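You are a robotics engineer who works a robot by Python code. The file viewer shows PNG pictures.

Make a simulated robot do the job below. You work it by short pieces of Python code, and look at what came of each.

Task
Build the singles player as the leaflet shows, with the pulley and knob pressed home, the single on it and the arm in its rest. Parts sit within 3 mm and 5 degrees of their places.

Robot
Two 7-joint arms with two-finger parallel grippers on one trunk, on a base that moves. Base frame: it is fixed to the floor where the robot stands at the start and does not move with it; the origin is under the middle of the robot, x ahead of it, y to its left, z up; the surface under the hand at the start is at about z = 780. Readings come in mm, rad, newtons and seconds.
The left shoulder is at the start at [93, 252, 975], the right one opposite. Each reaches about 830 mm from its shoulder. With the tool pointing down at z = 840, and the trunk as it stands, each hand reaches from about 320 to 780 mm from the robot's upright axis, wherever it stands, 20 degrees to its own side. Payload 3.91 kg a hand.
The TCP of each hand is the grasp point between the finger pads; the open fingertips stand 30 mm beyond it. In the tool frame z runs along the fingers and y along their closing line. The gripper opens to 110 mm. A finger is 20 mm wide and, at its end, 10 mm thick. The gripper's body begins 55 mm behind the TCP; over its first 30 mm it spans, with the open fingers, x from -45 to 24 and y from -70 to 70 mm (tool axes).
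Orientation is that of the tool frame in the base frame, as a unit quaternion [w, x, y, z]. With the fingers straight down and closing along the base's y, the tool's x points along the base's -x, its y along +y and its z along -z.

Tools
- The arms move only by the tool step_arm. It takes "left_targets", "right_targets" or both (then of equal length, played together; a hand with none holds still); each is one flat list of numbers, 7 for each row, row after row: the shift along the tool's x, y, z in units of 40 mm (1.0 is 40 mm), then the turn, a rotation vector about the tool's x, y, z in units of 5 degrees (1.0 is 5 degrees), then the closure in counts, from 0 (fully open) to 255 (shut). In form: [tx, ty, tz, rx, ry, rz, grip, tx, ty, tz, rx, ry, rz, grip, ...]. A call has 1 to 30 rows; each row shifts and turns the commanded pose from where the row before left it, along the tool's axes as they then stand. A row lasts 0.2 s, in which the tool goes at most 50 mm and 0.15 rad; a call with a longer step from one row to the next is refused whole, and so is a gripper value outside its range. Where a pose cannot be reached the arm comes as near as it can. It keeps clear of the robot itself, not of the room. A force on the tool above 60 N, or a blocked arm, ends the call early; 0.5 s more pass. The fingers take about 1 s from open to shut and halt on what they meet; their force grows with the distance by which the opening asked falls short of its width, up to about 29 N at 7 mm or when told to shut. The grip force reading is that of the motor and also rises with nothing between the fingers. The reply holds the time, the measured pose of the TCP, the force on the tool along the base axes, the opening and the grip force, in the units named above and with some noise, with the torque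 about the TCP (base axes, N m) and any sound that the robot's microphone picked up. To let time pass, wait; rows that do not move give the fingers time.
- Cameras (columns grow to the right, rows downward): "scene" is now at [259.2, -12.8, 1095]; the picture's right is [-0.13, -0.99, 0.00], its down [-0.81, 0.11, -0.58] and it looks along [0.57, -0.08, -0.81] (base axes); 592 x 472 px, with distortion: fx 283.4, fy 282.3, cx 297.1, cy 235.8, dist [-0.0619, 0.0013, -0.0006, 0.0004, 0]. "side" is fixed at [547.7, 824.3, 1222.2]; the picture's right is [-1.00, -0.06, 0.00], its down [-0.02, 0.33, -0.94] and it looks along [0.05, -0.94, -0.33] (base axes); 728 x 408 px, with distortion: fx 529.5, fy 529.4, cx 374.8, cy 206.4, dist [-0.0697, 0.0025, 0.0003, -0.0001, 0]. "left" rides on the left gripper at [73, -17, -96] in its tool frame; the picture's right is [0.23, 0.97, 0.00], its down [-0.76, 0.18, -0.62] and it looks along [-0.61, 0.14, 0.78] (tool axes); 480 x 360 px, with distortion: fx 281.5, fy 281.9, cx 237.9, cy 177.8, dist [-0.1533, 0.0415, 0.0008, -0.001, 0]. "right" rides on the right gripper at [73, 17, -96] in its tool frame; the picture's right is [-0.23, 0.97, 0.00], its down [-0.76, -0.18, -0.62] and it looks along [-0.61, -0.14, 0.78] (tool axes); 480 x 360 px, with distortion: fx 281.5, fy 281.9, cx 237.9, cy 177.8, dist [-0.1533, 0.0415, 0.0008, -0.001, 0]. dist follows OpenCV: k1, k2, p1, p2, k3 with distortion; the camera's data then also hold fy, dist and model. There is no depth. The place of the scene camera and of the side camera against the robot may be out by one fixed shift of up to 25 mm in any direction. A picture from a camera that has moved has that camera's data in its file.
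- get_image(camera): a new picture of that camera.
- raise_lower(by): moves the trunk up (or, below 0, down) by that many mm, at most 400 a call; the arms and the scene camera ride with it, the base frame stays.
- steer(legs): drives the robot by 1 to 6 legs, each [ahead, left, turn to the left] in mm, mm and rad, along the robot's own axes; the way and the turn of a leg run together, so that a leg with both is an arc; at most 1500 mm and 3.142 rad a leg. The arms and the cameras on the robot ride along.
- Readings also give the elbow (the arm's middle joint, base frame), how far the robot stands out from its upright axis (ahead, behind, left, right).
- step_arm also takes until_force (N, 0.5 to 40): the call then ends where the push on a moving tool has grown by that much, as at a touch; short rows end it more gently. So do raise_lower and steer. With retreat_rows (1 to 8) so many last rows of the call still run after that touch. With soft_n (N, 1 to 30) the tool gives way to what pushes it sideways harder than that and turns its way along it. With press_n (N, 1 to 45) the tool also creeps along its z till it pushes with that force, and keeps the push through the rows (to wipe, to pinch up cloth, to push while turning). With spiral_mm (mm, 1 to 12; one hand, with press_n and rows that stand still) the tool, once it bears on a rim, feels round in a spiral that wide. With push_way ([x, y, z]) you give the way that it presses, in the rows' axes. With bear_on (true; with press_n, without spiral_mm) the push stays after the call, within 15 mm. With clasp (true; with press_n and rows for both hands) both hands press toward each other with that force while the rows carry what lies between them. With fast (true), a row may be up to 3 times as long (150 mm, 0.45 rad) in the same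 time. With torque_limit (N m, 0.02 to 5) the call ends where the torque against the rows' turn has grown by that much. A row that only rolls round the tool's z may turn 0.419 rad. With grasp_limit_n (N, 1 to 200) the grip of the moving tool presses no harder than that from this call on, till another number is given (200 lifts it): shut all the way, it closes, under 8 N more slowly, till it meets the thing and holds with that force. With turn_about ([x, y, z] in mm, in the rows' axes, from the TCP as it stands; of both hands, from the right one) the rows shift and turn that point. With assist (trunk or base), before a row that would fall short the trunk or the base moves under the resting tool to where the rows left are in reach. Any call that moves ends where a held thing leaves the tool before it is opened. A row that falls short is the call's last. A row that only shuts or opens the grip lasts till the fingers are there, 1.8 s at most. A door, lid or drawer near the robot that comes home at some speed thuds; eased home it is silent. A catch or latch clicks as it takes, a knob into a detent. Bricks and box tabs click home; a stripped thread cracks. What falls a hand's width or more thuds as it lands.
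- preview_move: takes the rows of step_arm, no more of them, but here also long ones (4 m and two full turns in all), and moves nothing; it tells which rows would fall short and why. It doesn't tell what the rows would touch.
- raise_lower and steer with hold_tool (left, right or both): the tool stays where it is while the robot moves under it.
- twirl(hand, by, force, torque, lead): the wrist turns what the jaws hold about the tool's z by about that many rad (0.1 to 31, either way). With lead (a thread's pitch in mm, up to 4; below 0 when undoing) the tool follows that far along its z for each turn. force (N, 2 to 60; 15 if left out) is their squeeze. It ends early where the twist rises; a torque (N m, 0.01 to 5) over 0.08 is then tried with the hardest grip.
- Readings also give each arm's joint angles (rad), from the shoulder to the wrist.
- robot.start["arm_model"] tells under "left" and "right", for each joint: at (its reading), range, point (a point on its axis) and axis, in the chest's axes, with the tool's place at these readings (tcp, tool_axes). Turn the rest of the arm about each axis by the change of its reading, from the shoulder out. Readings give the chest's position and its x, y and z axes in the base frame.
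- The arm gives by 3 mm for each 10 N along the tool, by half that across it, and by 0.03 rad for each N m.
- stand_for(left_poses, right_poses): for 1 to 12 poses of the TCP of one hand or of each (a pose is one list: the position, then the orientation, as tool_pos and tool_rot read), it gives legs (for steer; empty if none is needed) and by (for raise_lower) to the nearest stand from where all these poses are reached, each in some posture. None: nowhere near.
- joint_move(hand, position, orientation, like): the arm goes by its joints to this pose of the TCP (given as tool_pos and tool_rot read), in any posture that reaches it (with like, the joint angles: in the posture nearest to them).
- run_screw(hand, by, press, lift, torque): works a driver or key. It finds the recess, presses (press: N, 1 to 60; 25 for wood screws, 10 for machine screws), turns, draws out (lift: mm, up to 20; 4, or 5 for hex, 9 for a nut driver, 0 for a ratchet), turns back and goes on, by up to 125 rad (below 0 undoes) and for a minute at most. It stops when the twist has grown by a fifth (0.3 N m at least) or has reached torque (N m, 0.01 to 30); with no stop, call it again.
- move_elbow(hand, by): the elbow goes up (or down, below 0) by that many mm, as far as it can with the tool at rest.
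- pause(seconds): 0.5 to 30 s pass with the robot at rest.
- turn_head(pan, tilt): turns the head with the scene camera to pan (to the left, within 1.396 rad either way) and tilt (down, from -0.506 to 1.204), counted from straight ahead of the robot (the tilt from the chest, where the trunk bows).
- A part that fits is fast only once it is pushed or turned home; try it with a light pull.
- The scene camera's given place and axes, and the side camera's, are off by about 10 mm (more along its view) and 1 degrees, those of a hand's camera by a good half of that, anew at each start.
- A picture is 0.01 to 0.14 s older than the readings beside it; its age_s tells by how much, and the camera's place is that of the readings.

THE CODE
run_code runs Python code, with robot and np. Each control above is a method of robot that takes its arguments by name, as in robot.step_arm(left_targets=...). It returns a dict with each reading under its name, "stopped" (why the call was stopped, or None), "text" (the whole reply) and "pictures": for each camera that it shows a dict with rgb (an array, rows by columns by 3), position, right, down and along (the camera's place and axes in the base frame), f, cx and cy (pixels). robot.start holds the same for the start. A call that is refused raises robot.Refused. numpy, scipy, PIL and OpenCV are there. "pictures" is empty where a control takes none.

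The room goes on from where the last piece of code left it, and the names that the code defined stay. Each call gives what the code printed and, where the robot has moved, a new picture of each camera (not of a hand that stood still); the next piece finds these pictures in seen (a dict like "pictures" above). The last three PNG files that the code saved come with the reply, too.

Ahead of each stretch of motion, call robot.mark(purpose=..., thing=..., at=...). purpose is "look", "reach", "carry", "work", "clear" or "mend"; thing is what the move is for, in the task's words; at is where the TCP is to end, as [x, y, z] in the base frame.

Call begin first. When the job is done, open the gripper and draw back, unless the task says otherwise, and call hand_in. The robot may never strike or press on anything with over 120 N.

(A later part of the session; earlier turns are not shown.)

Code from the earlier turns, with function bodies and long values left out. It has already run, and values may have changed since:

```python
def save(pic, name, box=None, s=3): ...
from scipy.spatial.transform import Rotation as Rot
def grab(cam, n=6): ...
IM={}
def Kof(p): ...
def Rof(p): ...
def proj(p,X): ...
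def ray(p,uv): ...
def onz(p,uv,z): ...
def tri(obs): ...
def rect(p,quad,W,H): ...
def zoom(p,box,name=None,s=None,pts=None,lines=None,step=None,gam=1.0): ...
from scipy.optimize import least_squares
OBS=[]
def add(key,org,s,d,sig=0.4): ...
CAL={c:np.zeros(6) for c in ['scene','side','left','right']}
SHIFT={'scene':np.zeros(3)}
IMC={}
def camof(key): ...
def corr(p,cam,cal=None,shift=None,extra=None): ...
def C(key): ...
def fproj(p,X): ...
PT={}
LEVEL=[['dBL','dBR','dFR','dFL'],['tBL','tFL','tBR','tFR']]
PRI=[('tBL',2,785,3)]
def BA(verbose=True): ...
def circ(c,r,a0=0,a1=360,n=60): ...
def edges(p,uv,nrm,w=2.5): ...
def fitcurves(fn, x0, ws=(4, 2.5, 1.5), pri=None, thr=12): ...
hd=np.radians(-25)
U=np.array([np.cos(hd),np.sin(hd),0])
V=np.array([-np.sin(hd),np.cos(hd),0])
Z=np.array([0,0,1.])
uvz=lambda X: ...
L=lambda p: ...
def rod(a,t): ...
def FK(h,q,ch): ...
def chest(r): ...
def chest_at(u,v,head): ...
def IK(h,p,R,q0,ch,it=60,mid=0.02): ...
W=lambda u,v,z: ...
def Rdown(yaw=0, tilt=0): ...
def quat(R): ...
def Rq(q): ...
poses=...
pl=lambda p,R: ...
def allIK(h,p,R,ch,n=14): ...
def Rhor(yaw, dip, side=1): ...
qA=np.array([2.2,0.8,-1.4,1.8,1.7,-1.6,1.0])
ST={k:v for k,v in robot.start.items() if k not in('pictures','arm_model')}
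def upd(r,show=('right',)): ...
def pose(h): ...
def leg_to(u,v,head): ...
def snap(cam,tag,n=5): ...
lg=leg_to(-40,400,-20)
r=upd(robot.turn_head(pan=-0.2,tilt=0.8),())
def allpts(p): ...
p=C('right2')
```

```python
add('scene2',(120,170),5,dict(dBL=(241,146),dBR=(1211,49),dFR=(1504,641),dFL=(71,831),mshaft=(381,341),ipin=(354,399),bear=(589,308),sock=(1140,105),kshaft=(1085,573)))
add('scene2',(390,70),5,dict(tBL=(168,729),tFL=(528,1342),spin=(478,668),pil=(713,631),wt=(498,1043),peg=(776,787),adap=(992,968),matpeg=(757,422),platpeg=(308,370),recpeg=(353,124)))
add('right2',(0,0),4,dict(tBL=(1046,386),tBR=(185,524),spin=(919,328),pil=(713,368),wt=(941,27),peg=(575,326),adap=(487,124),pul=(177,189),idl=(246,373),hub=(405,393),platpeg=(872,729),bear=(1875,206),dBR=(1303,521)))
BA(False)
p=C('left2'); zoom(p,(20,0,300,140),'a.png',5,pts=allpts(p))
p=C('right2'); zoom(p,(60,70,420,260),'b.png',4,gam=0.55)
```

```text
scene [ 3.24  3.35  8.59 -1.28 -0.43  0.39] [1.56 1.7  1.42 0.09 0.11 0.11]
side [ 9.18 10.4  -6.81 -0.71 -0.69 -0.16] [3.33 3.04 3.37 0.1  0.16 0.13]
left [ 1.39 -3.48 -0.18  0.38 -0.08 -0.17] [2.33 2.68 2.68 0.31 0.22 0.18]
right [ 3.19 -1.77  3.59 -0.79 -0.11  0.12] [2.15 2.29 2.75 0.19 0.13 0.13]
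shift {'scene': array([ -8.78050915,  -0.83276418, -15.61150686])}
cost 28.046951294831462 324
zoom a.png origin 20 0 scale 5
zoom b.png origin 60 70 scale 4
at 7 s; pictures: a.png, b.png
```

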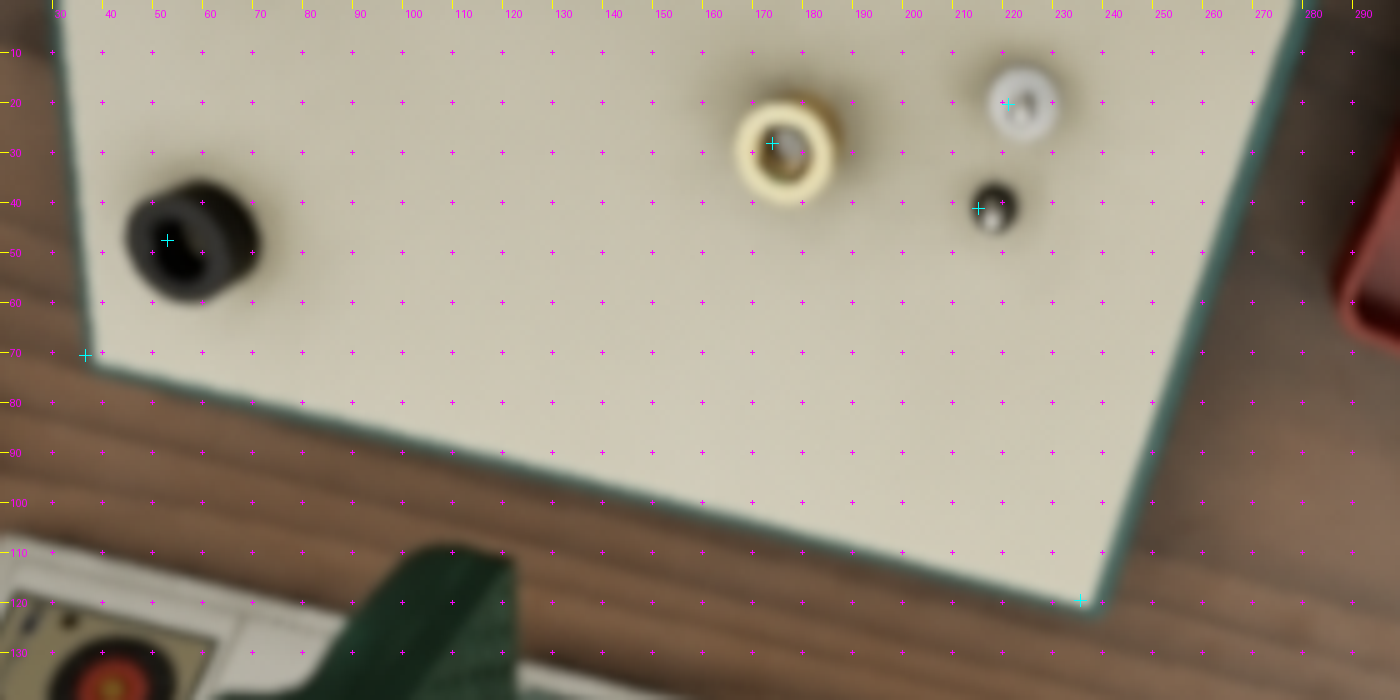

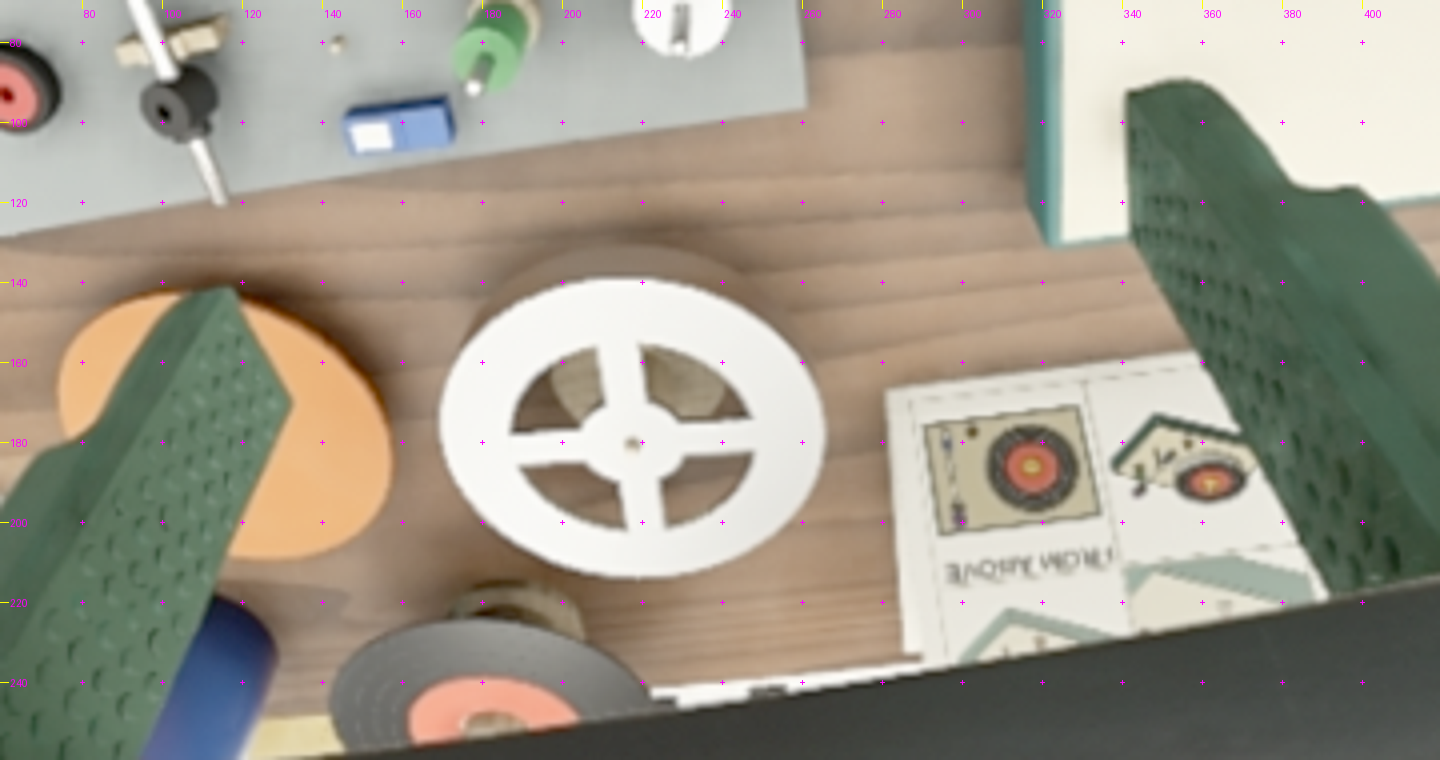

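```python
add('left2',(20,0),5,dict(dBR=(98,362),dBL=(1092,605),sock=(177,249),bear=(784,154),mshaft=(991,221),ipin=(1020,115)),0.6)
def toolcam(key,cal=None):
    # corrected camera expressed in tool frame
    p=corr(IM[key],camof(key),cal); tp,tR=IM[key]['tool']; q=dict(p)
    q['position']=tR.T@(p['position']-tp)
    for a in('right','down','along'): q[a]=tR.T@p[a]
    return q
for k in('right0','right2','left0','left2'):
    q=toolcam(k,np.zeros(6)); print(k,q['position'].round(2),q['along'].round(4),q['right'].round(4))
TIP=np.array([[10,-55,30],[-10,-55,30],[10,55,30],[-10,55,30.]])
q=toolcam('right2'); print(fproj(q,TIP).round(1)); 
obsR=np.array([(233,288),(293,403),(1126,92),(1130,243)])/4+[59.5,69.5]; print(obsR)
for uv,t in zip(obsR,TIP):
    d=ray(q,uv)[0]; print((q['position']+d*(t[1]-q['position'][1])/d[1]).round(1),(q['position']+d*(30-q['position'][2])/d[2]).round(1))
q=toolcam('left2'); zoom(q,(60,90,420,250),'a.png',4,gam=0.55,pts=fproj(q,TIP))
q=toolcam('left0'); zoom(q,(60,90,420,250),'b.png',4,gam=0.55,pts=fproj(q,TIP))
zoom(IM['side0'],(400,10,490,130),'c.png',9,gam=0.7)
```

```text
right0 [ 72.29  16.8  -95.06] [-0.6092 -0.1405  0.7804] [-0.2268  0.9739 -0.0017]
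right2 [ 71.78  16.02 -95.7 ] [-0.6074 -0.1422  0.7816] [-0.2281  0.9736 -0.0001]
left0 [ 73.3 -17.9 -95. ] [-0.6077  0.1423  0.7813] [ 0.2272  0.9738 -0.0006]
left2 [ 70.77 -16.43 -96.11] [-0.6077  0.1396  0.7818] [0.2248 0.9744 0.0007]
[[125.9 141.5]
 [142.2 171.1]
 [343.3  95. ]
 [344.  131.5]]
[[117.75 141.5 ]
 [132.75 170.25]
 [341.    92.5 ]
 [342.   130.25]]
[ 14.4 -55.   23.3] [ 11.1 -59.3  30. ]
[ -3.2 -55.   22.2] [ -8.2 -60.1  30. ]
[ 9.7 55.  33.7] [11.5 53.9 30. ]
[-11.3  55.   33.5] [-9.1 54.  30. ]
zoom a.png origin 60 90 scale 4
zoom b.png origin 60 90 scale 4
zoom c.png origin 400 10 scale 9
at 7 s; pictures: a.png, b.png, c.png
```

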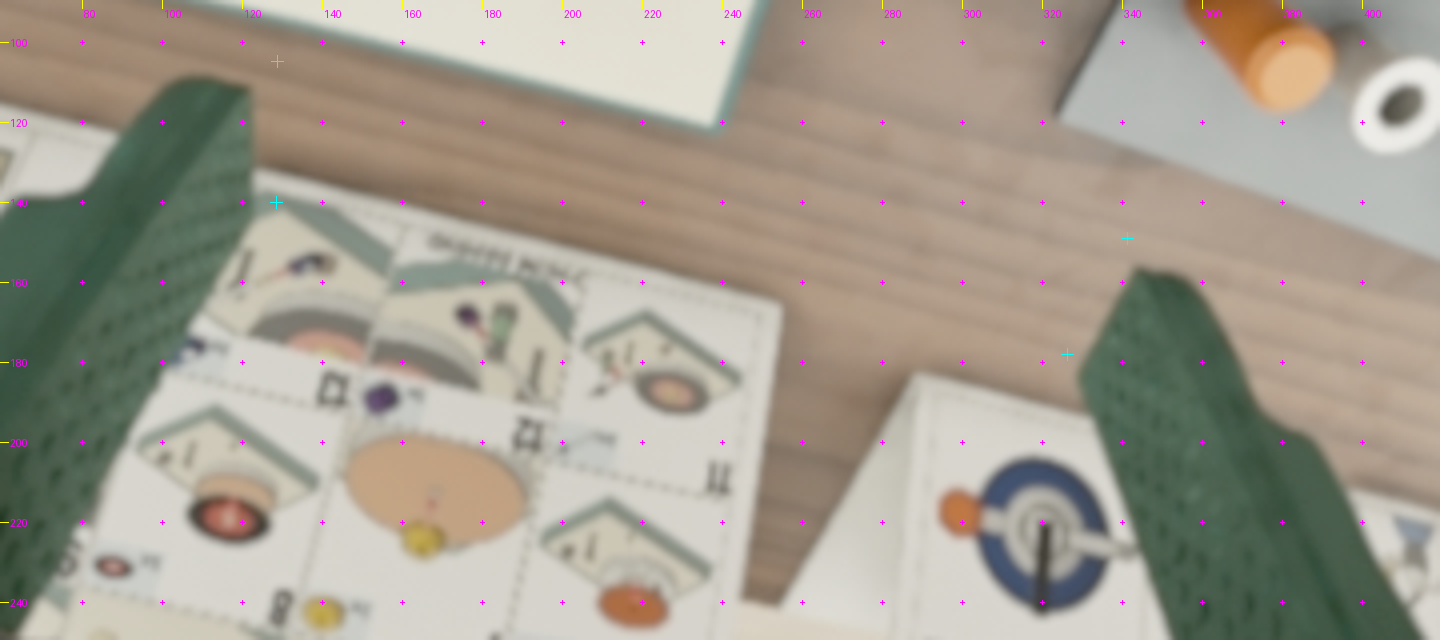

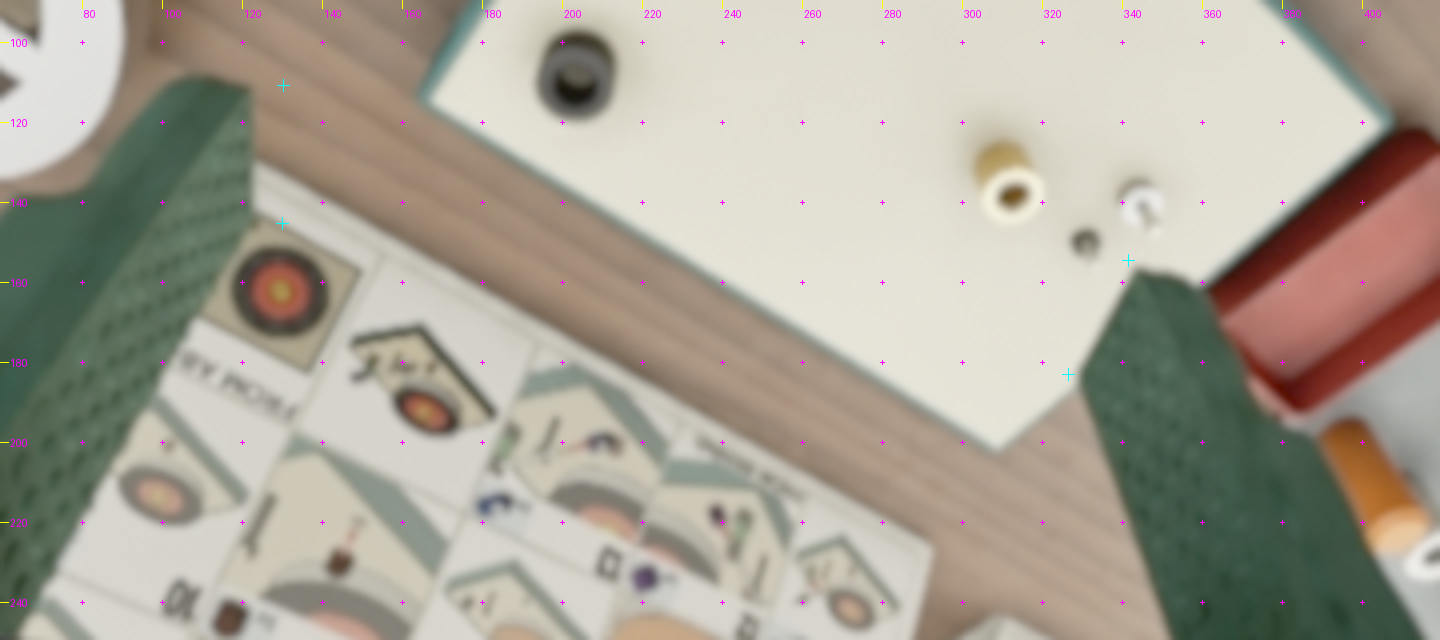

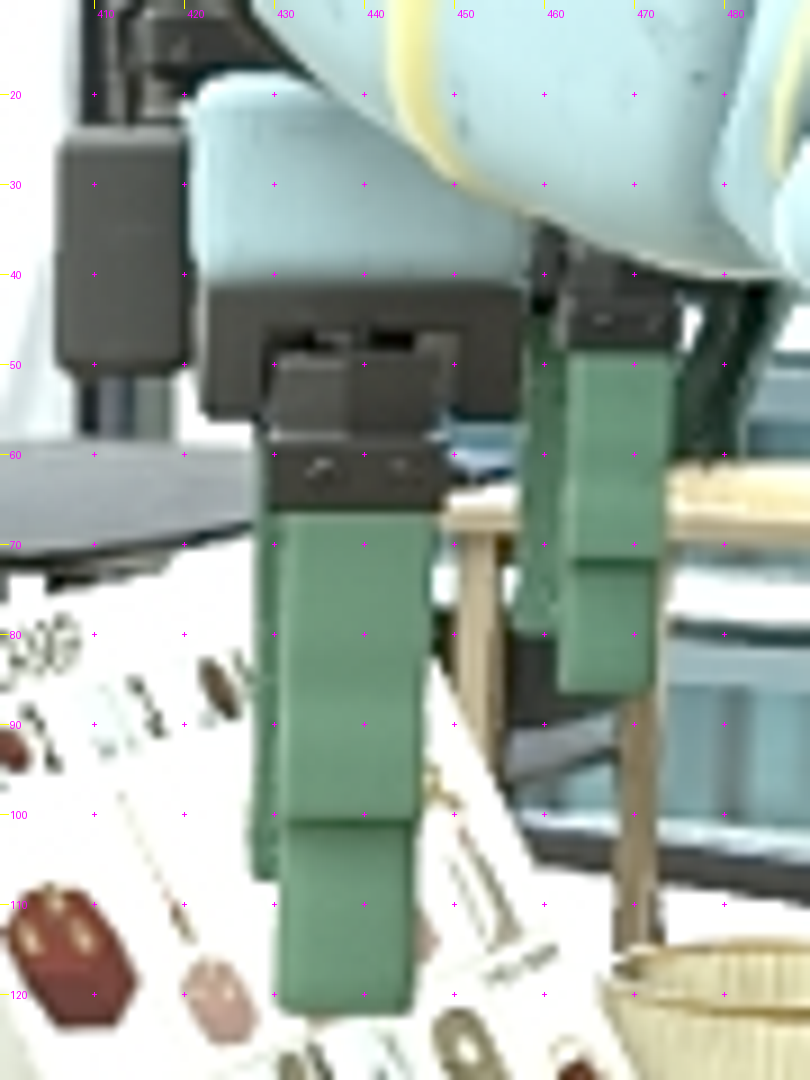

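```python
for k in('right0','right2','left0','left2'):
    print(k,IM[k]['position'],IM[k]['right'],IM[k]['along'],IM[k]['tool'][0])
for i in (0,2):
    d=IM['left%d'%i]['position']-IM['right%d'%i]['position']; print(Rof(IM['right%d'%i])@d, np.linalg.norm(d))
    d=IM['left%d'%i]['tool'][0]-IM['right%d'%i]['tool'][0]; print(Rof(IM['right%d'%i])@d, np.linalg.norm(d))
print(seen['right']['position'],seen['left']['position'])
for i in range(3): print(robot.get_image(camera='right')['pictures']['right']['position'])
for h in('left','right'): print(FK(h,np.array(ST[h+'_joint angles']),chest(ST))[0])
print(robot.preview_move(right_targets=[0,0,0.1,0,0,0,0]))
```

```text
right0 [ 358.7 -276.9 1202.5] [0.2268 0.9739 0.0013] [ 0.6077 -0.1405 -0.7817] [ 430.8 -293.7 1107.3]
right2 [ 374.7   -5.  1202.7] [0.5445 0.8387 0.0001] [ 0.5232 -0.3397 -0.7816] [ 436.8  -44.4 1107. ]
left0 [ 433.1   52.8 1201.1] [-0.2272  0.9738  0.0006] [ 0.6077  0.1423 -0.7813] [ 506.4   70.7 1106.1]
left2 [ 558.5  281.5 1201.1] [0.1168 0.9932 0.0013] [ 0.6195 -0.0719 -0.7818] [ 630.7  273.3 1105. ]
[337.98036611  -2.94652149  -0.01176132] 337.9932099909701
[372.04860084  -8.0864654   -4.31366306] 372.1614703324351
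[340.38379978  -2.47126832   0.10806079] 340.3927878201887
[372.05182911  -9.38113923  -4.89189945] 372.20222997719935
[ 374.7   -5.  1202.7] [ 558.5  281.5 1201.1]
[ 374.7   -5.  1202.7]
[ 374.7   -5.  1202.7]
[ 374.7   -5.  1202.7]
[ 631.05130566  273.41701166 1106.25035138]
[ 436.89811871  -43.42829816 1107.22821452]
{'stopped': None, 'text': 'every row is in reach', 'every row is in reach': '', 'pictures': {}}
at 7 s; pictures: scene, side
```

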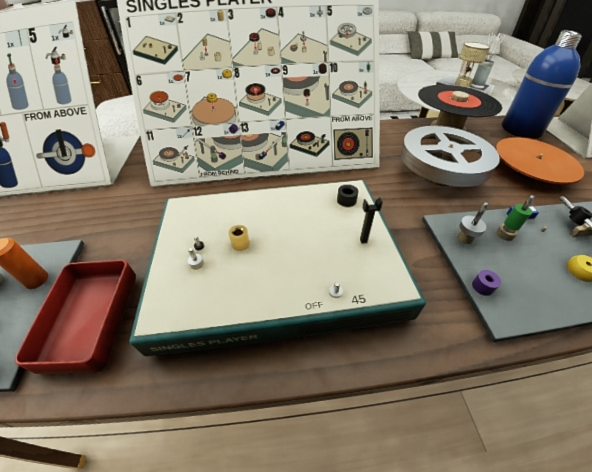

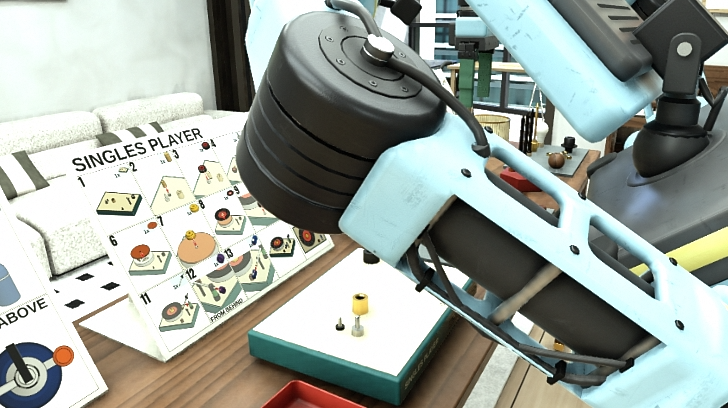

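```python
def orth(M): Uu,_,Vt=np.linalg.svd(M); return Uu@Vt
MNT={}
for h,s in(('right',1),('left',-1)):
    r_=np.array([-0.227*s,0.9739,0]); a_=np.array([-0.6079,-0.1417*s,0.7813]); MNT[h]=(np.array([72.6,16.9*s,-95.7]),orth(np.array([r_,np.cross(a_,r_),a_])))
def fuse(h,p,tool):
    mp,mR=MNT[h]; Rt=Rof(p).T@mR; Rt=orth(Rt+tool[1]); pt=(p['position']-Rt@mp+tool[0])/2
    return pt,Rt
def sethand(k):
    h=camof(k); p=IM[k]
    if 'raw' not in p: p['raw']={a:p[a] for a in('position','right','down','along')}; p['toolraw']=p['tool']
    pt,Rt=fuse(h,p['raw'],p['toolraw']); p['tool']=(pt,Rt); mp,mR=MNT[h]
    p['position']=pt+Rt@mp; p['right'],p['down'],p['along']=mR@Rt.T; p['sig']=np.array([.5,.5,.5,.05,.05,.05])
for k in IM:
    if camof(k) in MNT: sethand(k)
    elif camof(k)=='scene': IM[k]['sig']=np.array([.7,.7,.7,.07,.07,.07])
def snap(cam,tag,n=5):
    k=cam+str(tag); IM[k]=grab(cam,n); IM[k]['st']=dict(ST); IMC.pop(k,None)
    if cam in MNT: IM[k]['tool']=pose(cam); sethand(k)
    elif cam=='scene': IM[k]['sig']=np.array([.7,.7,.7,.07,.07,.07])
    return C(k)
def TC(h,cal=None,key=None):
    mp,mR=MNT[h]; p=dict(IM[key or h+'0']); p['position']=mp; p['right'],p['down'],p['along']=mR
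    return corr(p,h,cal)
def toolof(key):
    h=camof(key); p=C(key); t=TC(h); R=Rof(p).T@Rof(t); return p['position']-R@t['position'],R
obsL=np.array([(252,88),(253,218),(1135,266),(1078,378)])/4+[59.5,89.5]
FG=np.array([10,55.5,30.])
TOBS=[]  # (hand, tool-frame point, uv, sigma)
def BA(verbose=True):
    global FG
    names=sorted(set(o[1] for o in OBS)); keys=sorted(set(o[0] for o in OBS)); cams=list(CAL)
    for n in names:
        if n not in PT:
            ob=[(C(o[0]),o[2]) for o in OBS if o[1]==n]
            PT[n]=tri(ob)[0] if len(ob)>1 else onz(ob[0][0],ob[0][1],800)[0]
    x0=np.r_[np.concatenate([CAL[c] for c in cams]),SHIFT['scene'],FG,np.concatenate([IMC.get(k,np.zeros(6)) for k in keys]),np.concatenate([PT[n] for n in names])]
    nk=len(keys); idx={n:i for i,n in enumerate(names)}
    G={k:([idx[o[1]] for o in OBS if o[0]==k],np.array([o[2] for o in OBS if o[0]==k]),np.array([o[3] for o in OBS if o[0]==k])) for k in keys}
    cache={}
    def res(x):
        cal=x[:24].reshape(4,6); sh=x[24:27]; fg=x[27:30]; ex=x[30:30+6*nk].reshape(nk,6); X=x[30+6*nk:].reshape(-1,3)
        r=[]
        for j,k in enumerate(keys):
            c=camof(k); ck=(cal[cams.index(c)].tobytes(),sh.tobytes(),ex[j].tobytes())
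            if cache.get(k,(0,))[0]!=ck: cache[k]=(ck,corr(IM[k],c,cal[cams.index(c)],sh,ex[j]))
            q=cache[k][1]; ii,uv,sg=G[k]
            r.append(((fproj(q,X[ii])-uv)/sg[:,None]).ravel())
        for j,k in enumerate(keys):
            r.append(ex[j]/IM[k].get('sig',np.array([.2,.2,.2,.05,.05,.05])))
        for i,c in enumerate(cams):
            s={'scene':[7,7,10,.8,.8,.8],'side':[16,16,18,.8,.8,.8]}.get(c,[3.5,3.5,5,.45,.45,.45])
            r.append(cal[i]/s)
        for h,ob,sg in(('right',obsR,0.6),('left',obsL,1.0)):
            t=TC(h,cal[cams.index(h)]); r.append(((fproj(t,np.sign(TIP)*fg)-ob)/sg).ravel())
            for hh,Xt,uv,s in TOBS:
                if hh==h: r.append((fproj(t,Xt)[0]-uv)/s)
        r.append((fg-[10,55.5,30])/[.5,1,.7])
        r.append(sh/13)
        for L in LEVEL:
            z=X[[idx[n] for n in L if n in idx],2]; r.append((z-z.mean())/0.1)
        r.append(np.array([(X[idx[n],a]-v)/s for n,a,v,s in PRI]))
        r.append((X[:,2]-810)/300)
        return np.concatenate(r)
    s=least_squares(res,x0,loss='soft_l1',f_scale=2.,max_nfev=25)
    x=s.x; cov=np.linalg.inv(s.jac.T@s.jac); sd=np.sqrt(np.diag(cov))
    for i,c in enumerate(cams): CAL[c]=x[6*i:6*i+6]; print(c,CAL[c].round(2),sd[6*i:6*i+6].round(2))
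    SHIFT['scene']=x[24:27]; FG=x[27:30]; print('shift',SHIFT['scene'].round(1),'FG',FG.round(2))
    for j,k in enumerate(keys): IMC[k]=x[30+6*j:36+6*j]
    for i,n in enumerate(names):
        a=30+6*nk+3*i; PT[n]=x[a:a+3]
        if verbose is True or (verbose and n in verbose): print(n,'uvz',uvz(PT[n])[0],sd[a:a+3].round(1),{o[0]:tuple((fproj(C(o[0]),PT[n])[0]-o[2]).round(1).tolist()) for o in OBS if o[1]==n and np.abs(fproj(C(o[0]),PT[n])[0]-o[2]).max()>0.7})
    print('cost',round(s.cost,1),len(s.fun))
PRI=[('tBL',2,786,5)]
BA()
print({k:v.round(1) for k,v in IMC.items()})
```

```text
scene [ 2.62  4.22  8.33 -1.3  -0.37  0.39] [1.95 2.52 2.36 0.1  0.1  0.09]
side [ 4.58 13.17 -9.48 -0.68 -0.61 -0.19] [2.14 2.22 2.5  0.11 0.13 0.13]
left [ 2.43 -5.99  2.27 -0.05 -0.26 -0.19] [0.54 0.76 1.84 0.21 0.16 0.12]
right [ 5.78 -0.51  5.9  -0.76 -0.22  0.14] [0.39 0.66 1.78 0.18 0.11 0.1 ]
shift [ -5.4   0.2 -16.7] FG [ 9.75 56.3  29.74]
adap uvz [392.3  -3.6 804.6] [1.2 0.9 1.9] {}
bear uvz [461.9 441.8 849.1] [1.2 0.8 1.8] {}
dBL uvz [562.7 549.3 826.9] [1.4 1.  1.8] {}
dBR uvz [571.5 260.7 826.9] [1.2 0.7 1.8] {}
dFL uvz [354.7 542.7 826.9] [1.3 1.1 1.8] {}
dFR uvz [363.4 254.4 827. ] [1.1 0.8 1.8] {}
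hub uvz [474.7 -64.2 816.4] [1.3 1.2 2. ] {}
idl uvz [ 459.  -133.2  802.3] [1.3 1.5 2.1] {}
ipin uvz [437.1 491.5 852.6] [1.2 0.9 1.8] {}
kshaft uvz [381.5 341.  842.4] [1.1 0.8 1.8] {}
matpeg uvz [ 632.5 -110.6  815.1] [1.3 1.1 1.9] {}
mshaft uvz [463.3 491.3 843.5] [1.2 0.9 1.8] {}
peg uvz [468.    0.5 796.9] [1.2 0.8 1.8] {}
pil uvz [468.3  65.7 861.9] [1.1 0.7 1.8] {}
platpeg uvz [639.3  82.8 840.6] [1.2 0.8 1.8] {}
pul uvz [ 388.4 -119.1  810.2] [1.3 1.4 2.1] {}
recpeg uvz [809.2 -20.7 859.6] [1.6 1.2 1.9] {}
sock uvz [525.8 295.6 844.6] [1.2 0.7 1.8] {}
spin uvz [468.1 131.  854.9] [1.1 0.7 1.7] {}
tBL uvz [521.8 170.1 788.3] [1.2 0.7 1.8] {}
tBR uvz [ 522.5 -209.   788.3] [1.4 1.2 1.8] {}
tFL uvz [323.7 170.  788.3] [1.2 0.8 1.8] {}
tFR uvz [ 324.  -212.3  788.3] [2.  3.6 1.8] {}
wt uvz [388.4 149.3 807.2] [1.1 0.7 1.8] {}
cost 36.7 361
{'left0': array([ 0.3,  0.2,  0. , -0. ,  0. ,  0. ]), 'right0': array([-0.3,  0. ,  0.1, -0. , -0. ,  0. ]), 'scene0': array([ 0.3,  0.1,  0.1, -0. ,  0. ,  0. ]), 'scene1': array([-0.2, -0. ,  0.1, -0. , -0. , -0. ]), 'side0': array([ 0.,  0., -0., -0., -0., -0.]), 'right2': array([ 0.3, -0.2,  0. ,  0. ,  0. ,  0. ]), 'scene2': array([-0.1, -0. , -0.1,  0. ,  0. ,  0. ]), 'left2': array([-0.4, -0.1, -0.2,  0. , -0. , -0. ])}
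at 7 s; pictures: none, as the robot has not moved
```

```python
def Q(h): return np.array(ST[h+'_joint angles'],float)
def jpath(h,q1,n=9):
    q0=Q(h)
    for s in np.linspace(0,1,n):
        P,R,pts,_=FK(h,q0+(q1-q0)*s,chest(ST)); print(round(s,2),'tcp',uvz(P)[0],'z',(R[:,2]@np.array([U,V,Z]).T).round(2),'elbow',uvz(pts[3])[0])
pR=W(388.4,-119.1,885); qR1=IK('right',pR,Rdown(),[2.0,1.7,-1.3,1.85,1.7,-1.6,0.26],chest(ST),mid=0.005); print(qR1); jpath('right',qR1[0])
pL=W(470,665,960); RL=Rdown(-90,20); qL1=IK('left',pL,RL,[2.3,0.95,-1.19,1.78,1.97,-1.75,-0.71],chest(ST)); print(qL1); jpath('left',qL1[0])
def camat(h,p,R):
    t=TC(h); q=dict(t); q['position']=p+R@t['position']
    for a in('right','down','along'): q[a]=R@t[a]
    return q
c=camat('left',pL,RL); print(fproj(c,np.array([PT['mshaft'],PT['bear'],PT['bear']+50*Z,PT['kshaft'],PT['sock']+45*Z])).round(0))
```

```text
(array([ 1.99262012,  1.68378472, -1.06572113,  1.86777045,  1.68001284, -1.8318808 ,  0.29477624]), np.float64(1.1368683772161603e-13), np.float64(1.9379381780489238e-14), np.float64(0.17524919573480613))
0.0 tcp [ 414.3  145.3 1107.2] z [ 0. -0. -1.] elbow [ 178.   -39.9 1225.6]
0.12 tcp [ 405.9   63.7 1111.2] z [ 0.07 -0.03 -1.  ] elbow [ 132.4  -71.1 1213.5]
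0.25 tcp [ 388.3   -9.3 1100.5] z [ 0.1  -0.04 -0.99] elbow [  93.9  -99.5 1189.7]
0.38 tcp [ 369.1  -68.4 1074.6] z [ 0.11 -0.03 -0.99] elbow [  65.2 -124.2 1157. ]
0.5 tcp [ 354.8 -110.2 1036.8] z [ 0.1 -0.  -1. ] elbow [  48.5 -144.4 1118.8]
0.62 tcp [ 349.5 -133.8  993. ] z [ 0.08  0.02 -1.  ] elbow [  44.4 -159.8 1079.4]
0.75 tcp [ 354.5 -140.8  949.6] z [ 0.05  0.04 -1.  ] elbow [  52.4 -170.1 1042.9]
0.88 tcp [ 368.4 -134.4  912.4] z [ 0.02  0.04 -1.  ] elbow [  70.8 -175.6 1013. ]
1.0 tcp [ 388.4 -119.1  885. ] z [ 0.  0. -1.] elbow [  96.6 -176.5  992.5]
(array([ 2.35357934,  0.83810178, -1.26853141,  1.66554017,  1.95704621, -1.706779  , -0.72656646]), np.float64(3.0611117876642906e-13), np.float64(3.277700340172444e-14), np.float64(0.30035099662024956))
0.0 tcp [ 456.4  514.5 1106.3] z [ 0.  0. -1.] elbow [ 300.2  739.2 1153.8]
0.12 tcp [ 438.8  436.1 1125.4] z [-0.15 -0.57 -0.81] elbow [ 302.4  763.3 1137. ]
0.25 tcp [ 437.4  397.  1200.8] z [-0.2  -0.93 -0.32] elbow [ 302.1  786.8 1119.6]
0.38 tcp [ 481.8  416.1 1280.5] z [ 0.01 -0.98  0.21] elbow [ 299.3  809.5 1101.8]
0.5 tcp [ 562.2  478.6 1304.8] z [ 0.42 -0.8   0.44] elbow [ 293.9  831.3 1083.9]
0.62 tcp [ 634.   550.5 1247.5] z [ 0.79 -0.56  0.25] elbow [ 286.   852.1 1066.2]
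0.75 tcp [ 648.1  603.9 1133.4] z [ 0.88 -0.41 -0.24] elbow [ 275.7  871.8 1049.1]
0.88 tcp [ 585.3  635.2 1020.4] z [ 0.57 -0.38 -0.73] elbow [ 263.   890.2 1032.8]
1.0 tcp [470. 665. 960.] z [ 0.   -0.34 -0.94] elbow [ 248.1  907.4 1017.8]
[[207. 170.]
 [201. 194.]
 [195. 230.]
 [146. 210.]
 [226. 260.]]
at 7 s; pictures: none, as the robot has not moved
```

```python
qL1=IK('left',pL,RL,[2.35,0.85,-1.28,1.67,-1.18,1.7,2.41],chest(ST)); print(qL1); jpath('left',qL1[0],5)
robot.mark(purpose='clear',thing='singles player',at=pL.tolist())
r=upd(robot.joint_move(hand='left',position=pL.tolist(),orientation=quat(RL),like=qL1[0].tolist()),('left',))
qR1=IK('right',pR,Rdown(),[2.0,1.7,-1.3,1.85,1.7,-1.6,0.26],chest(ST),it=100,mid=0.02); print(qR1)
robot.mark(purpose='reach',thing='pulley',at=W(388.4,-119.1,826).tolist())
r=upd(robot.joint_move(hand='right',position=pR.tolist(),orientation=quat(Rdown()),like=qR1[0].tolist()),('right','left'))
print(ST['chest position'],ST['chest axes'])
for c in('scene','right','left','side'): snap(c,3)
p=C('right3'); zoom(p,(0,0,480,270),'a.png',3,pts=allpts(p))
p=C('left3'); zoom(p,(100,80,380,260),'b.png',5,pts=allpts(p))
```

```text
(array([ 2.45923072,  0.85409835, -1.41824902,  1.66536854, -1.12279386,  1.63642321,  2.38365692]), np.float64(1.2710574864626038e-13), np.float64(2.1176243056367184e-14), np.float64(0.37070678813559876))
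0.0 tcp [ 456.4  514.5 1106.3] z [ 0.  0. -1.] elbow [ 300.2  739.2 1153.8]
0.25 tcp [ 471.7  554.7 1073.3] z [-0.01 -0.1  -1.  ] elbow [ 298.4  787.5 1125.9]
0.5 tcp [ 479.2  593.7 1037. ] z [-0.01 -0.19 -0.98] elbow [ 287.6  832.8 1096.1]
0.75 tcp [478.6 630.7 998.7] z [-0.01 -0.27 -0.96] elbow [ 268.1  873.9 1066.1]
1.0 tcp [470. 665. 960.] z [ 0.   -0.34 -0.94] elbow [ 240.3  909.9 1038. ]
t 12.9 stopped: None {}
  left uvz [469.9 665.7 960. ] q [0.093, 0.83, 0.529, -0.147] F [-0.2 -0.2  0.4] T [0.02, 0.0, 0.0] w 109.9 gf 0.0 j [2.436, 0.852, -1.382, 1.665, -1.136, 1.655, 2.389]
(array([ 1.49040943,  1.74242864, -0.63927532,  1.86608366,  1.74331173, -1.73765061,  0.28313924]), np.float64(1.2710574864626038e-13), np.float64(1.2376694572802375e-14), np.float64(0.2694793941032678))
t 16.1 stopped: None {}
  right uvz [ 388.2 -119.5  885. ] q [0.002, 0.216, 0.976, 0.0] F [ 0.4 -0.  -0.8] T [0.02, 0.02, -0.02] w 110.1 gf 0.0 j [1.452, 1.763, -0.618, 1.873, 1.756, -1.714, 0.279]
  left uvz [469.7 665.7 960.1] q [0.092, 0.831, 0.529, -0.146] F [-0.3  0.4 -0.4] T [0.0, 0.0, -0.03] w 109.9 gf 0.0 j [2.436, 0.853, -1.384, 1.665, -1.136, 1.655, 2.388]
[204.9, 351.7, 987.3] [[0.7507, -0.2709, -0.6025], [0.3394, 0.9406, 0.0], [0.5668, -0.2045, 0.7981]]
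zoom a.png origin 0 0 scale 3
zoom b.png origin 100 80 scale 5
at 16 s; pictures: scene, right, left, side, a.png, b.png
```

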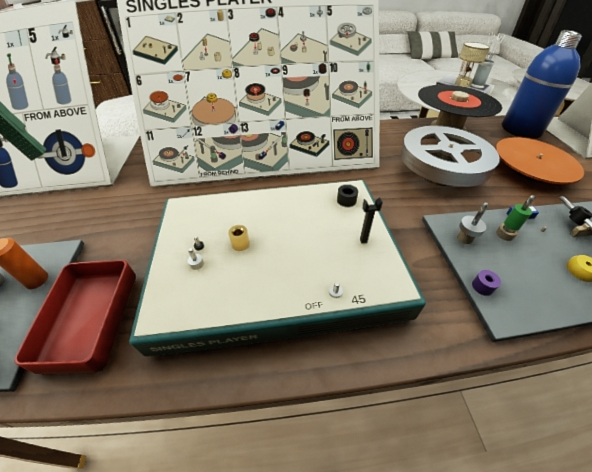

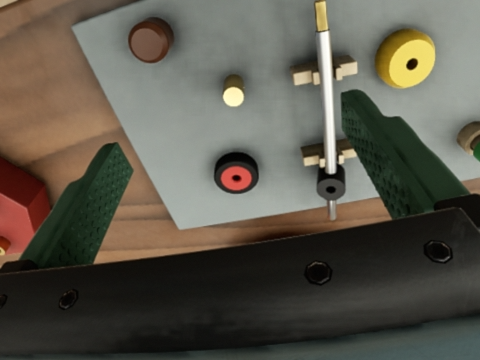

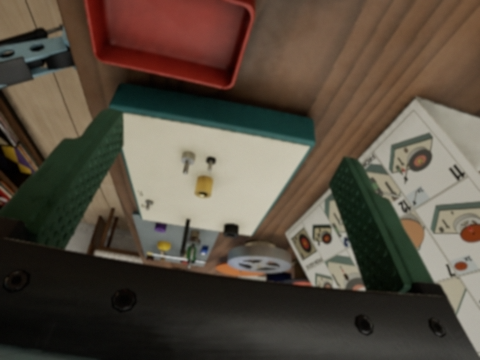

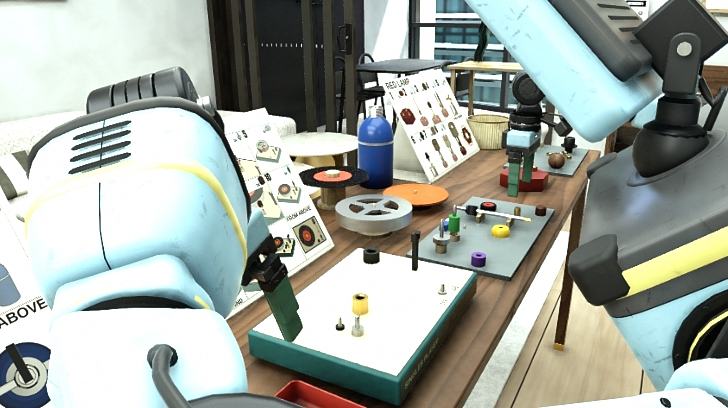

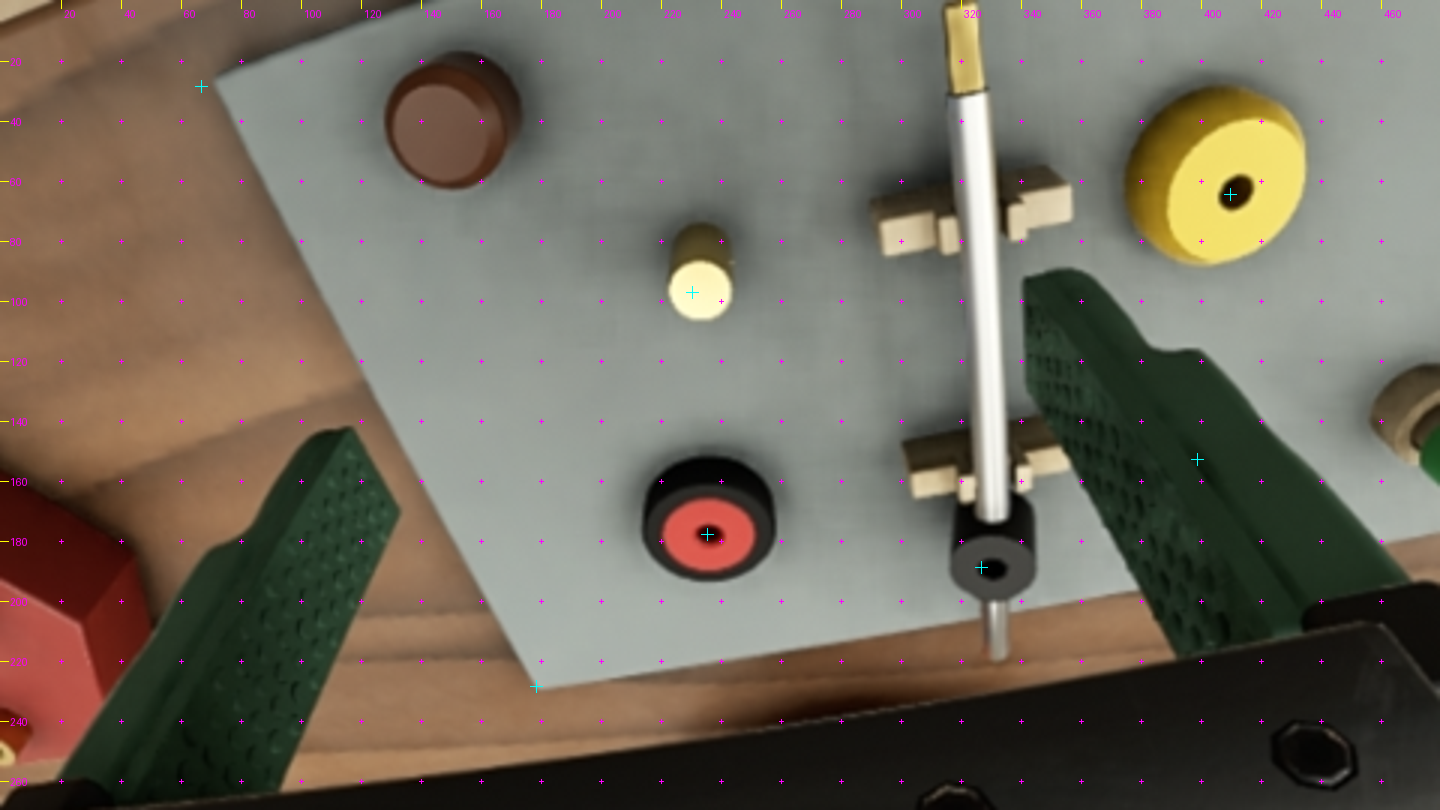

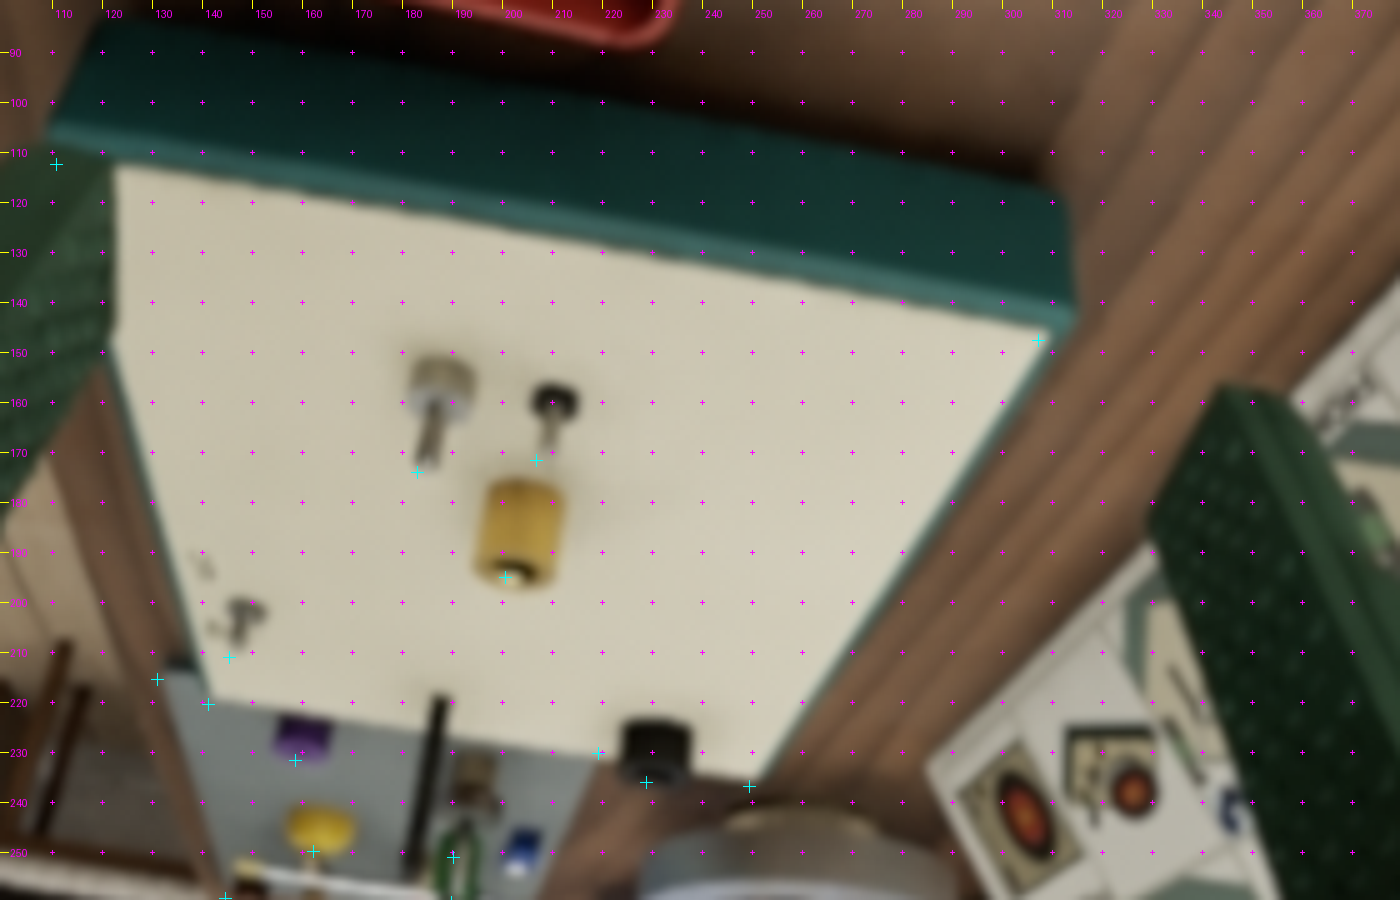

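```python
add('right3',(0,0),3,dict(tFR=(215,80),tBR=(537,690),pul=(700.5,290.5),idl=(709.5,535),hub=(993,568.5),adap=(1236,191.5),knob=(440,129)))
add('left3',(100,80),5,dict(dBL=(1049,332),dBR=(759,779),dFR=(215,697),ipin=(427,466),mshaft=(547,455),bear=(514,572),wt=(302,752)),0.6)
add('side0',(290,150),5,dict(knob=(1254,283)),0.6)
BA(['pul','idl','hub','adap','knob','tBL','tFR','mshaft','ipin','bear','dBL'])
def cyl(p,c,r,z0,z1,top=True,bot=True,sides=True,n=24):
    d=p['position'][:2]-np.array(c[:2]); a=np.degrees(np.arctan2(d[1],d[0])); D=np.linalg.norm(d); h=np.degrees(np.arccos(min(1,r/D)))
    out=[]
    if top is True: out.append(circ([c[0],c[1],z1],r,0,360,2*n))
    elif top=='far': out.append(circ([c[0],c[1],z1],r,a+h,a+360-h,n))
    if bot: out.append(circ([c[0],c[1],z0],r,a-h,a+h,n))
    if sides:
        for s in(-1,1):
            t=np.radians(a+s*h); zz=np.linspace(z0+.1*(z1-z0),z1-.1*(z1-z0),n//2)
            out.append(np.c_[0*zz+c[0]+r*np.cos(t),0*zz+c[1]+r*np.sin(t),zz])
    return [(p,o) for o in out]
ZT=PT['tBL'][2]
ks=['right3','scene0','right2','side0']
xp=fitcurves(lambda x:sum([cyl(C(k),x[:2],x[2],ZT,x[3]) for k in ks[:3]],[]),[*PT['pul'][:2],7,PT['pul'][2]],ws=(2,1.5)); print(uvz([*xp[:2],xp[3]]))
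xi=fitcurves(lambda x:sum([cyl(C(k),x[:2],x[2],ZT,x[3],top='far')+[(C(k),circ([x[0],x[1],x[5]],x[4]))] for k in ks[:3]],[]),[*PT['idl'][:2],17,800,12,802],ws=(3,2,1.5)); print(uvz([*xi[:2],xi[3]]))
p=C('right3')
zoom(p,(190,60,290,205),'a.png',8,lines=[fproj(p,o) for _,o in cyl(p,xp[:2],xp[2],ZT,xp[3])+cyl(p,xi[:2],xi[2],ZT,xi[3])],gam=.6)
print(uvz(toolof('right3')[0]))
```

```text
scene [ 2.    4.49  8.76 -1.29 -0.32  0.47] [1.86 2.44 2.32 0.09 0.09 0.08]
side [ 2.16 14.   -8.44 -0.68 -0.52 -0.12] [1.47 1.77 2.04 0.1  0.1  0.12]
left [ 2.82 -6.7   3.74 -0.27 -0.42 -0.14] [0.45 0.61 1.22 0.13 0.1  0.1 ]
right [ 5.71 -0.62  7.63 -0.72 -0.22  0.25] [0.34 0.55 1.2  0.12 0.1  0.08]
shift [ -4.2  -0.2 -17.4] FG [ 9.63 55.65 29.75]
adap uvz [392.9  -2.9 803.5] [0.6 0.6 1.2] {}
bear uvz [463.3 442.1 848.3] [0.5 0.6 1.1] {}
dBL uvz [564.3 549.4 826. ] [0.6 0.7 1.1] {}
hub uvz [474.3 -62.4 816.9] [0.8 0.6 1.3] {}
idl uvz [ 459.7 -132.8  801. ] [0.8 0.8 1.3] {}
ipin uvz [438.7 491.8 851.6] [0.6 0.6 1.1] {}
knob uvz [ 345.4 -157.9  807.4] [0.8 1.  2.1] {}
mshaft uvz [464.9 491.5 842.6] [0.6 0.6 1.1] {}
pul uvz [ 388.8 -117.6  809.9] [0.7 0.7 1.3] {}
tBL uvz [522.7 170.5 787.5] [0.6 0.5 1.1] {'left0': (0.0, -0.8)}
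tFR uvz [ 324.5 -208.1  787.5] [0.9 0.8 1.1] {}
cost 45.5 404
fit [ 302.7  -270.89    6.47  810.01] n 280 mad 0.2
[[ 388.8 -117.6  810. ]]
fit [ 360.75 -315.52   17.65  799.33   12.26  800.45] n 396 mad 0.19
[[ 460.3 -133.5  799.3]]
zoom a.png origin 190 60 scale 8
[[ 388.5 -119.9  885.1]]
at 16 s; pictures: a.png
```

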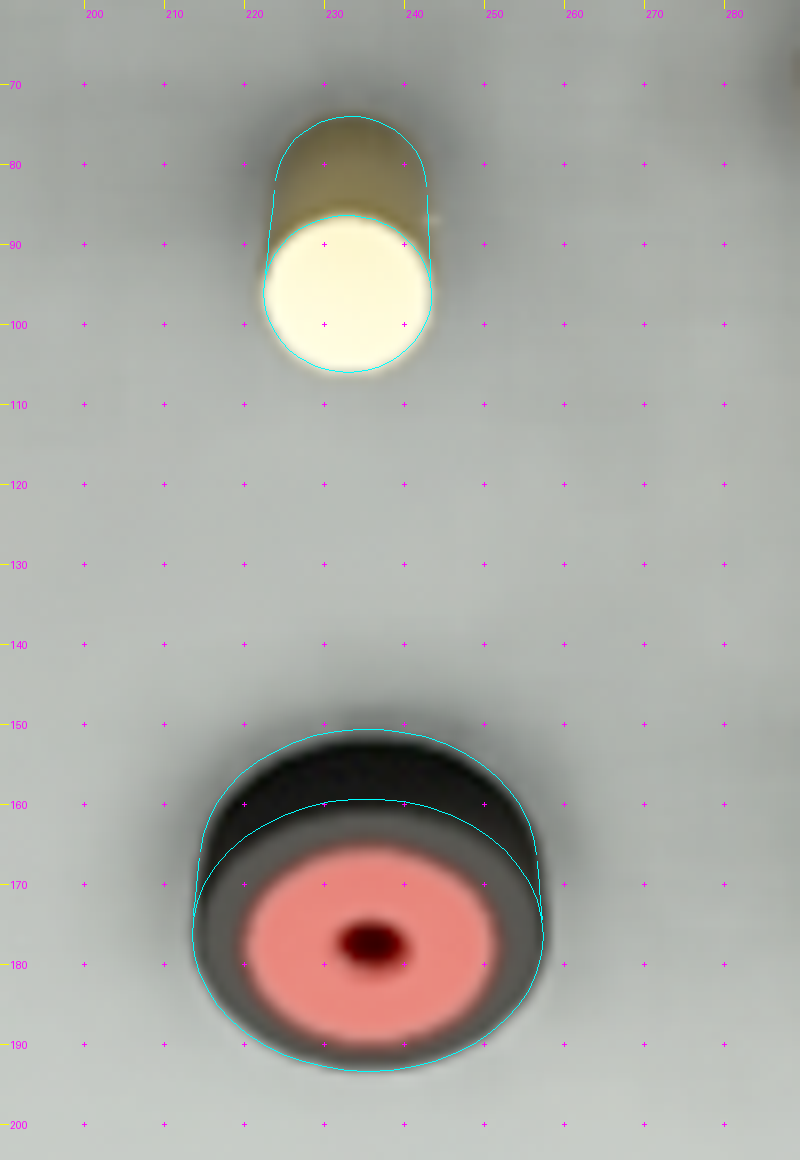

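```python
cnt=lambda w: float(np.clip(255*(1-w/110.),0,255))
GR={'left':0.,'right':0.}
def dense(start,wps,rad):
    P=[start]+list(wps); out=[]
    def lerp(a,b,s): return a[0]+(b[0]-a[0])*s, Rot.from_rotvec(Rot.from_matrix(b[1]@a[1].T).as_rotvec()*s).as_matrix()@a[1]
    cur=P[0]
    for i in range(1,len(P)):
        if i<len(P)-1:
            l0=np.linalg.norm(P[i][0]-P[i-1][0])+1e-6; l1=np.linalg.norm(P[i+1][0]-P[i][0])+1e-6
            a=lerp(P[i],P[i-1],min(rad/l0,.5)); b=lerp(P[i],P[i+1],min(rad/l1,.5))
            out+=[lerp(cur,a,s) for s in np.linspace(0,1,40,endpoint=False)]
            out+=[lerp(lerp(a,P[i],s),lerp(P[i],b,s),s) for s in np.linspace(0,1,20,endpoint=False)]; cur=b
        else: out+=[lerp(cur,P[i],s) for s in np.linspace(0,1,41)]
    return out,lerp
def plan(start,wps,v=220,w=0.6,rad=35,n=None,ease=0.3):
    D,lerp=dense(start,wps,rad)
    dt=[max(np.linalg.norm(b[0]-a[0])/v,Rot.from_matrix(b[1]@a[1].T).magnitude()/w,1e-9) for a,b in zip(D,D[1:])]
    T=np.r_[0,np.cumsum(dt)]
    ta=min(0.6,max(T[-1],0.3))
    if n is None: n=int(np.ceil((T[-1]+ta)/0.2))
    f=min(0.5,ta/(n*0.2)); tt=np.linspace(0,1,1001); vel=np.minimum(1,np.minimum(tt,1-tt)/f); s=np.r_[0,np.cumsum(vel[1:]+vel[:-1])]; s/=s[-1]
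    out=[]
    for k in range(1,n+1):
        t=np.interp(k/n,tt,s)*T[-1]; i=min(np.searchsorted(T,t,side='right')-1,len(D)-2); out.append(lerp(D[i],D[i+1],(t-T[i])/(T[i+1]-T[i])))
    return out
def torows(start,seq,g):
    rows=[]; p,R=start; g=np.broadcast_to(g,(len(seq),))
    for (p1,R1),gi in zip(seq,g):
        rows+=list(R.T@(p1-p)/40)+list(np.degrees(Rot.from_matrix(R.T@R1).as_rotvec())/5)+[gi]; p,R=p1,R1
    return [float(a) for a in rows]
def go(h,wps,start=None,grip=None,preview=False,v=220,w=0.6,rad=35,n=None,hold=0,**kw):
    start=start or pose(h); seq=plan(start,wps,v,w,rad,n); seq+=[seq[-1]]*hold
    g=GR[h] if grip is None else cnt(grip)
    rows=torows(start,seq,g)
    if preview:
        print(len(seq),'rows:',robot.preview_move(**{h+'_targets':rows})['text']); return
    GR[h]=g
    return upd(robot.step_arm(**{h+'_targets':rows},**kw),(h,))
def grip(h,wd,n=1,**kw):
    GR[h]=cnt(wd); return upd(robot.step_arm(**{h+'_targets':[0,0,0,0,0,0,GR[h]]*n},**kw),(h,))
robot.mark(purpose='reach',thing='pulley',at=W(388.8,-117.6,827).tolist())
r=go('right',[(W(388.8,-117.6,855),Rdown()),(W(388.8,-117.6,827),Rdown())],start=toolof('right3'),grip=28,n=10)
p=snap('right',4); t=toolof('right4'); print(uvz(t[0]))
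zoom(p,(140,40,360,220),'a.png',6,pts=allpts(p),lines=[fproj(p,o) for _,o in cyl(p,xp[:2],xp[2],ZT,xp[3])],gam=.7)
```

```text
t 18.3 stopped: None {"right joints allow a turn about the tool's z of": [2.618, -3.142]}
  right uvz [ 388.6 -117.5  828.8] q [-0.003, 0.217, 0.976, 0.002] F [ 0.2  0.5 -0.1] T [0.01, 0.04, -0.03] w 28.3 gf 0.1 j [1.393, 1.785, -0.752, 1.913, 1.723, -1.527, 0.281]
[[ 388.4 -118.   828.1]]
zoom a.png origin 140 40 scale 6
at 18 s; pictures: scene, right, side, a.png
```

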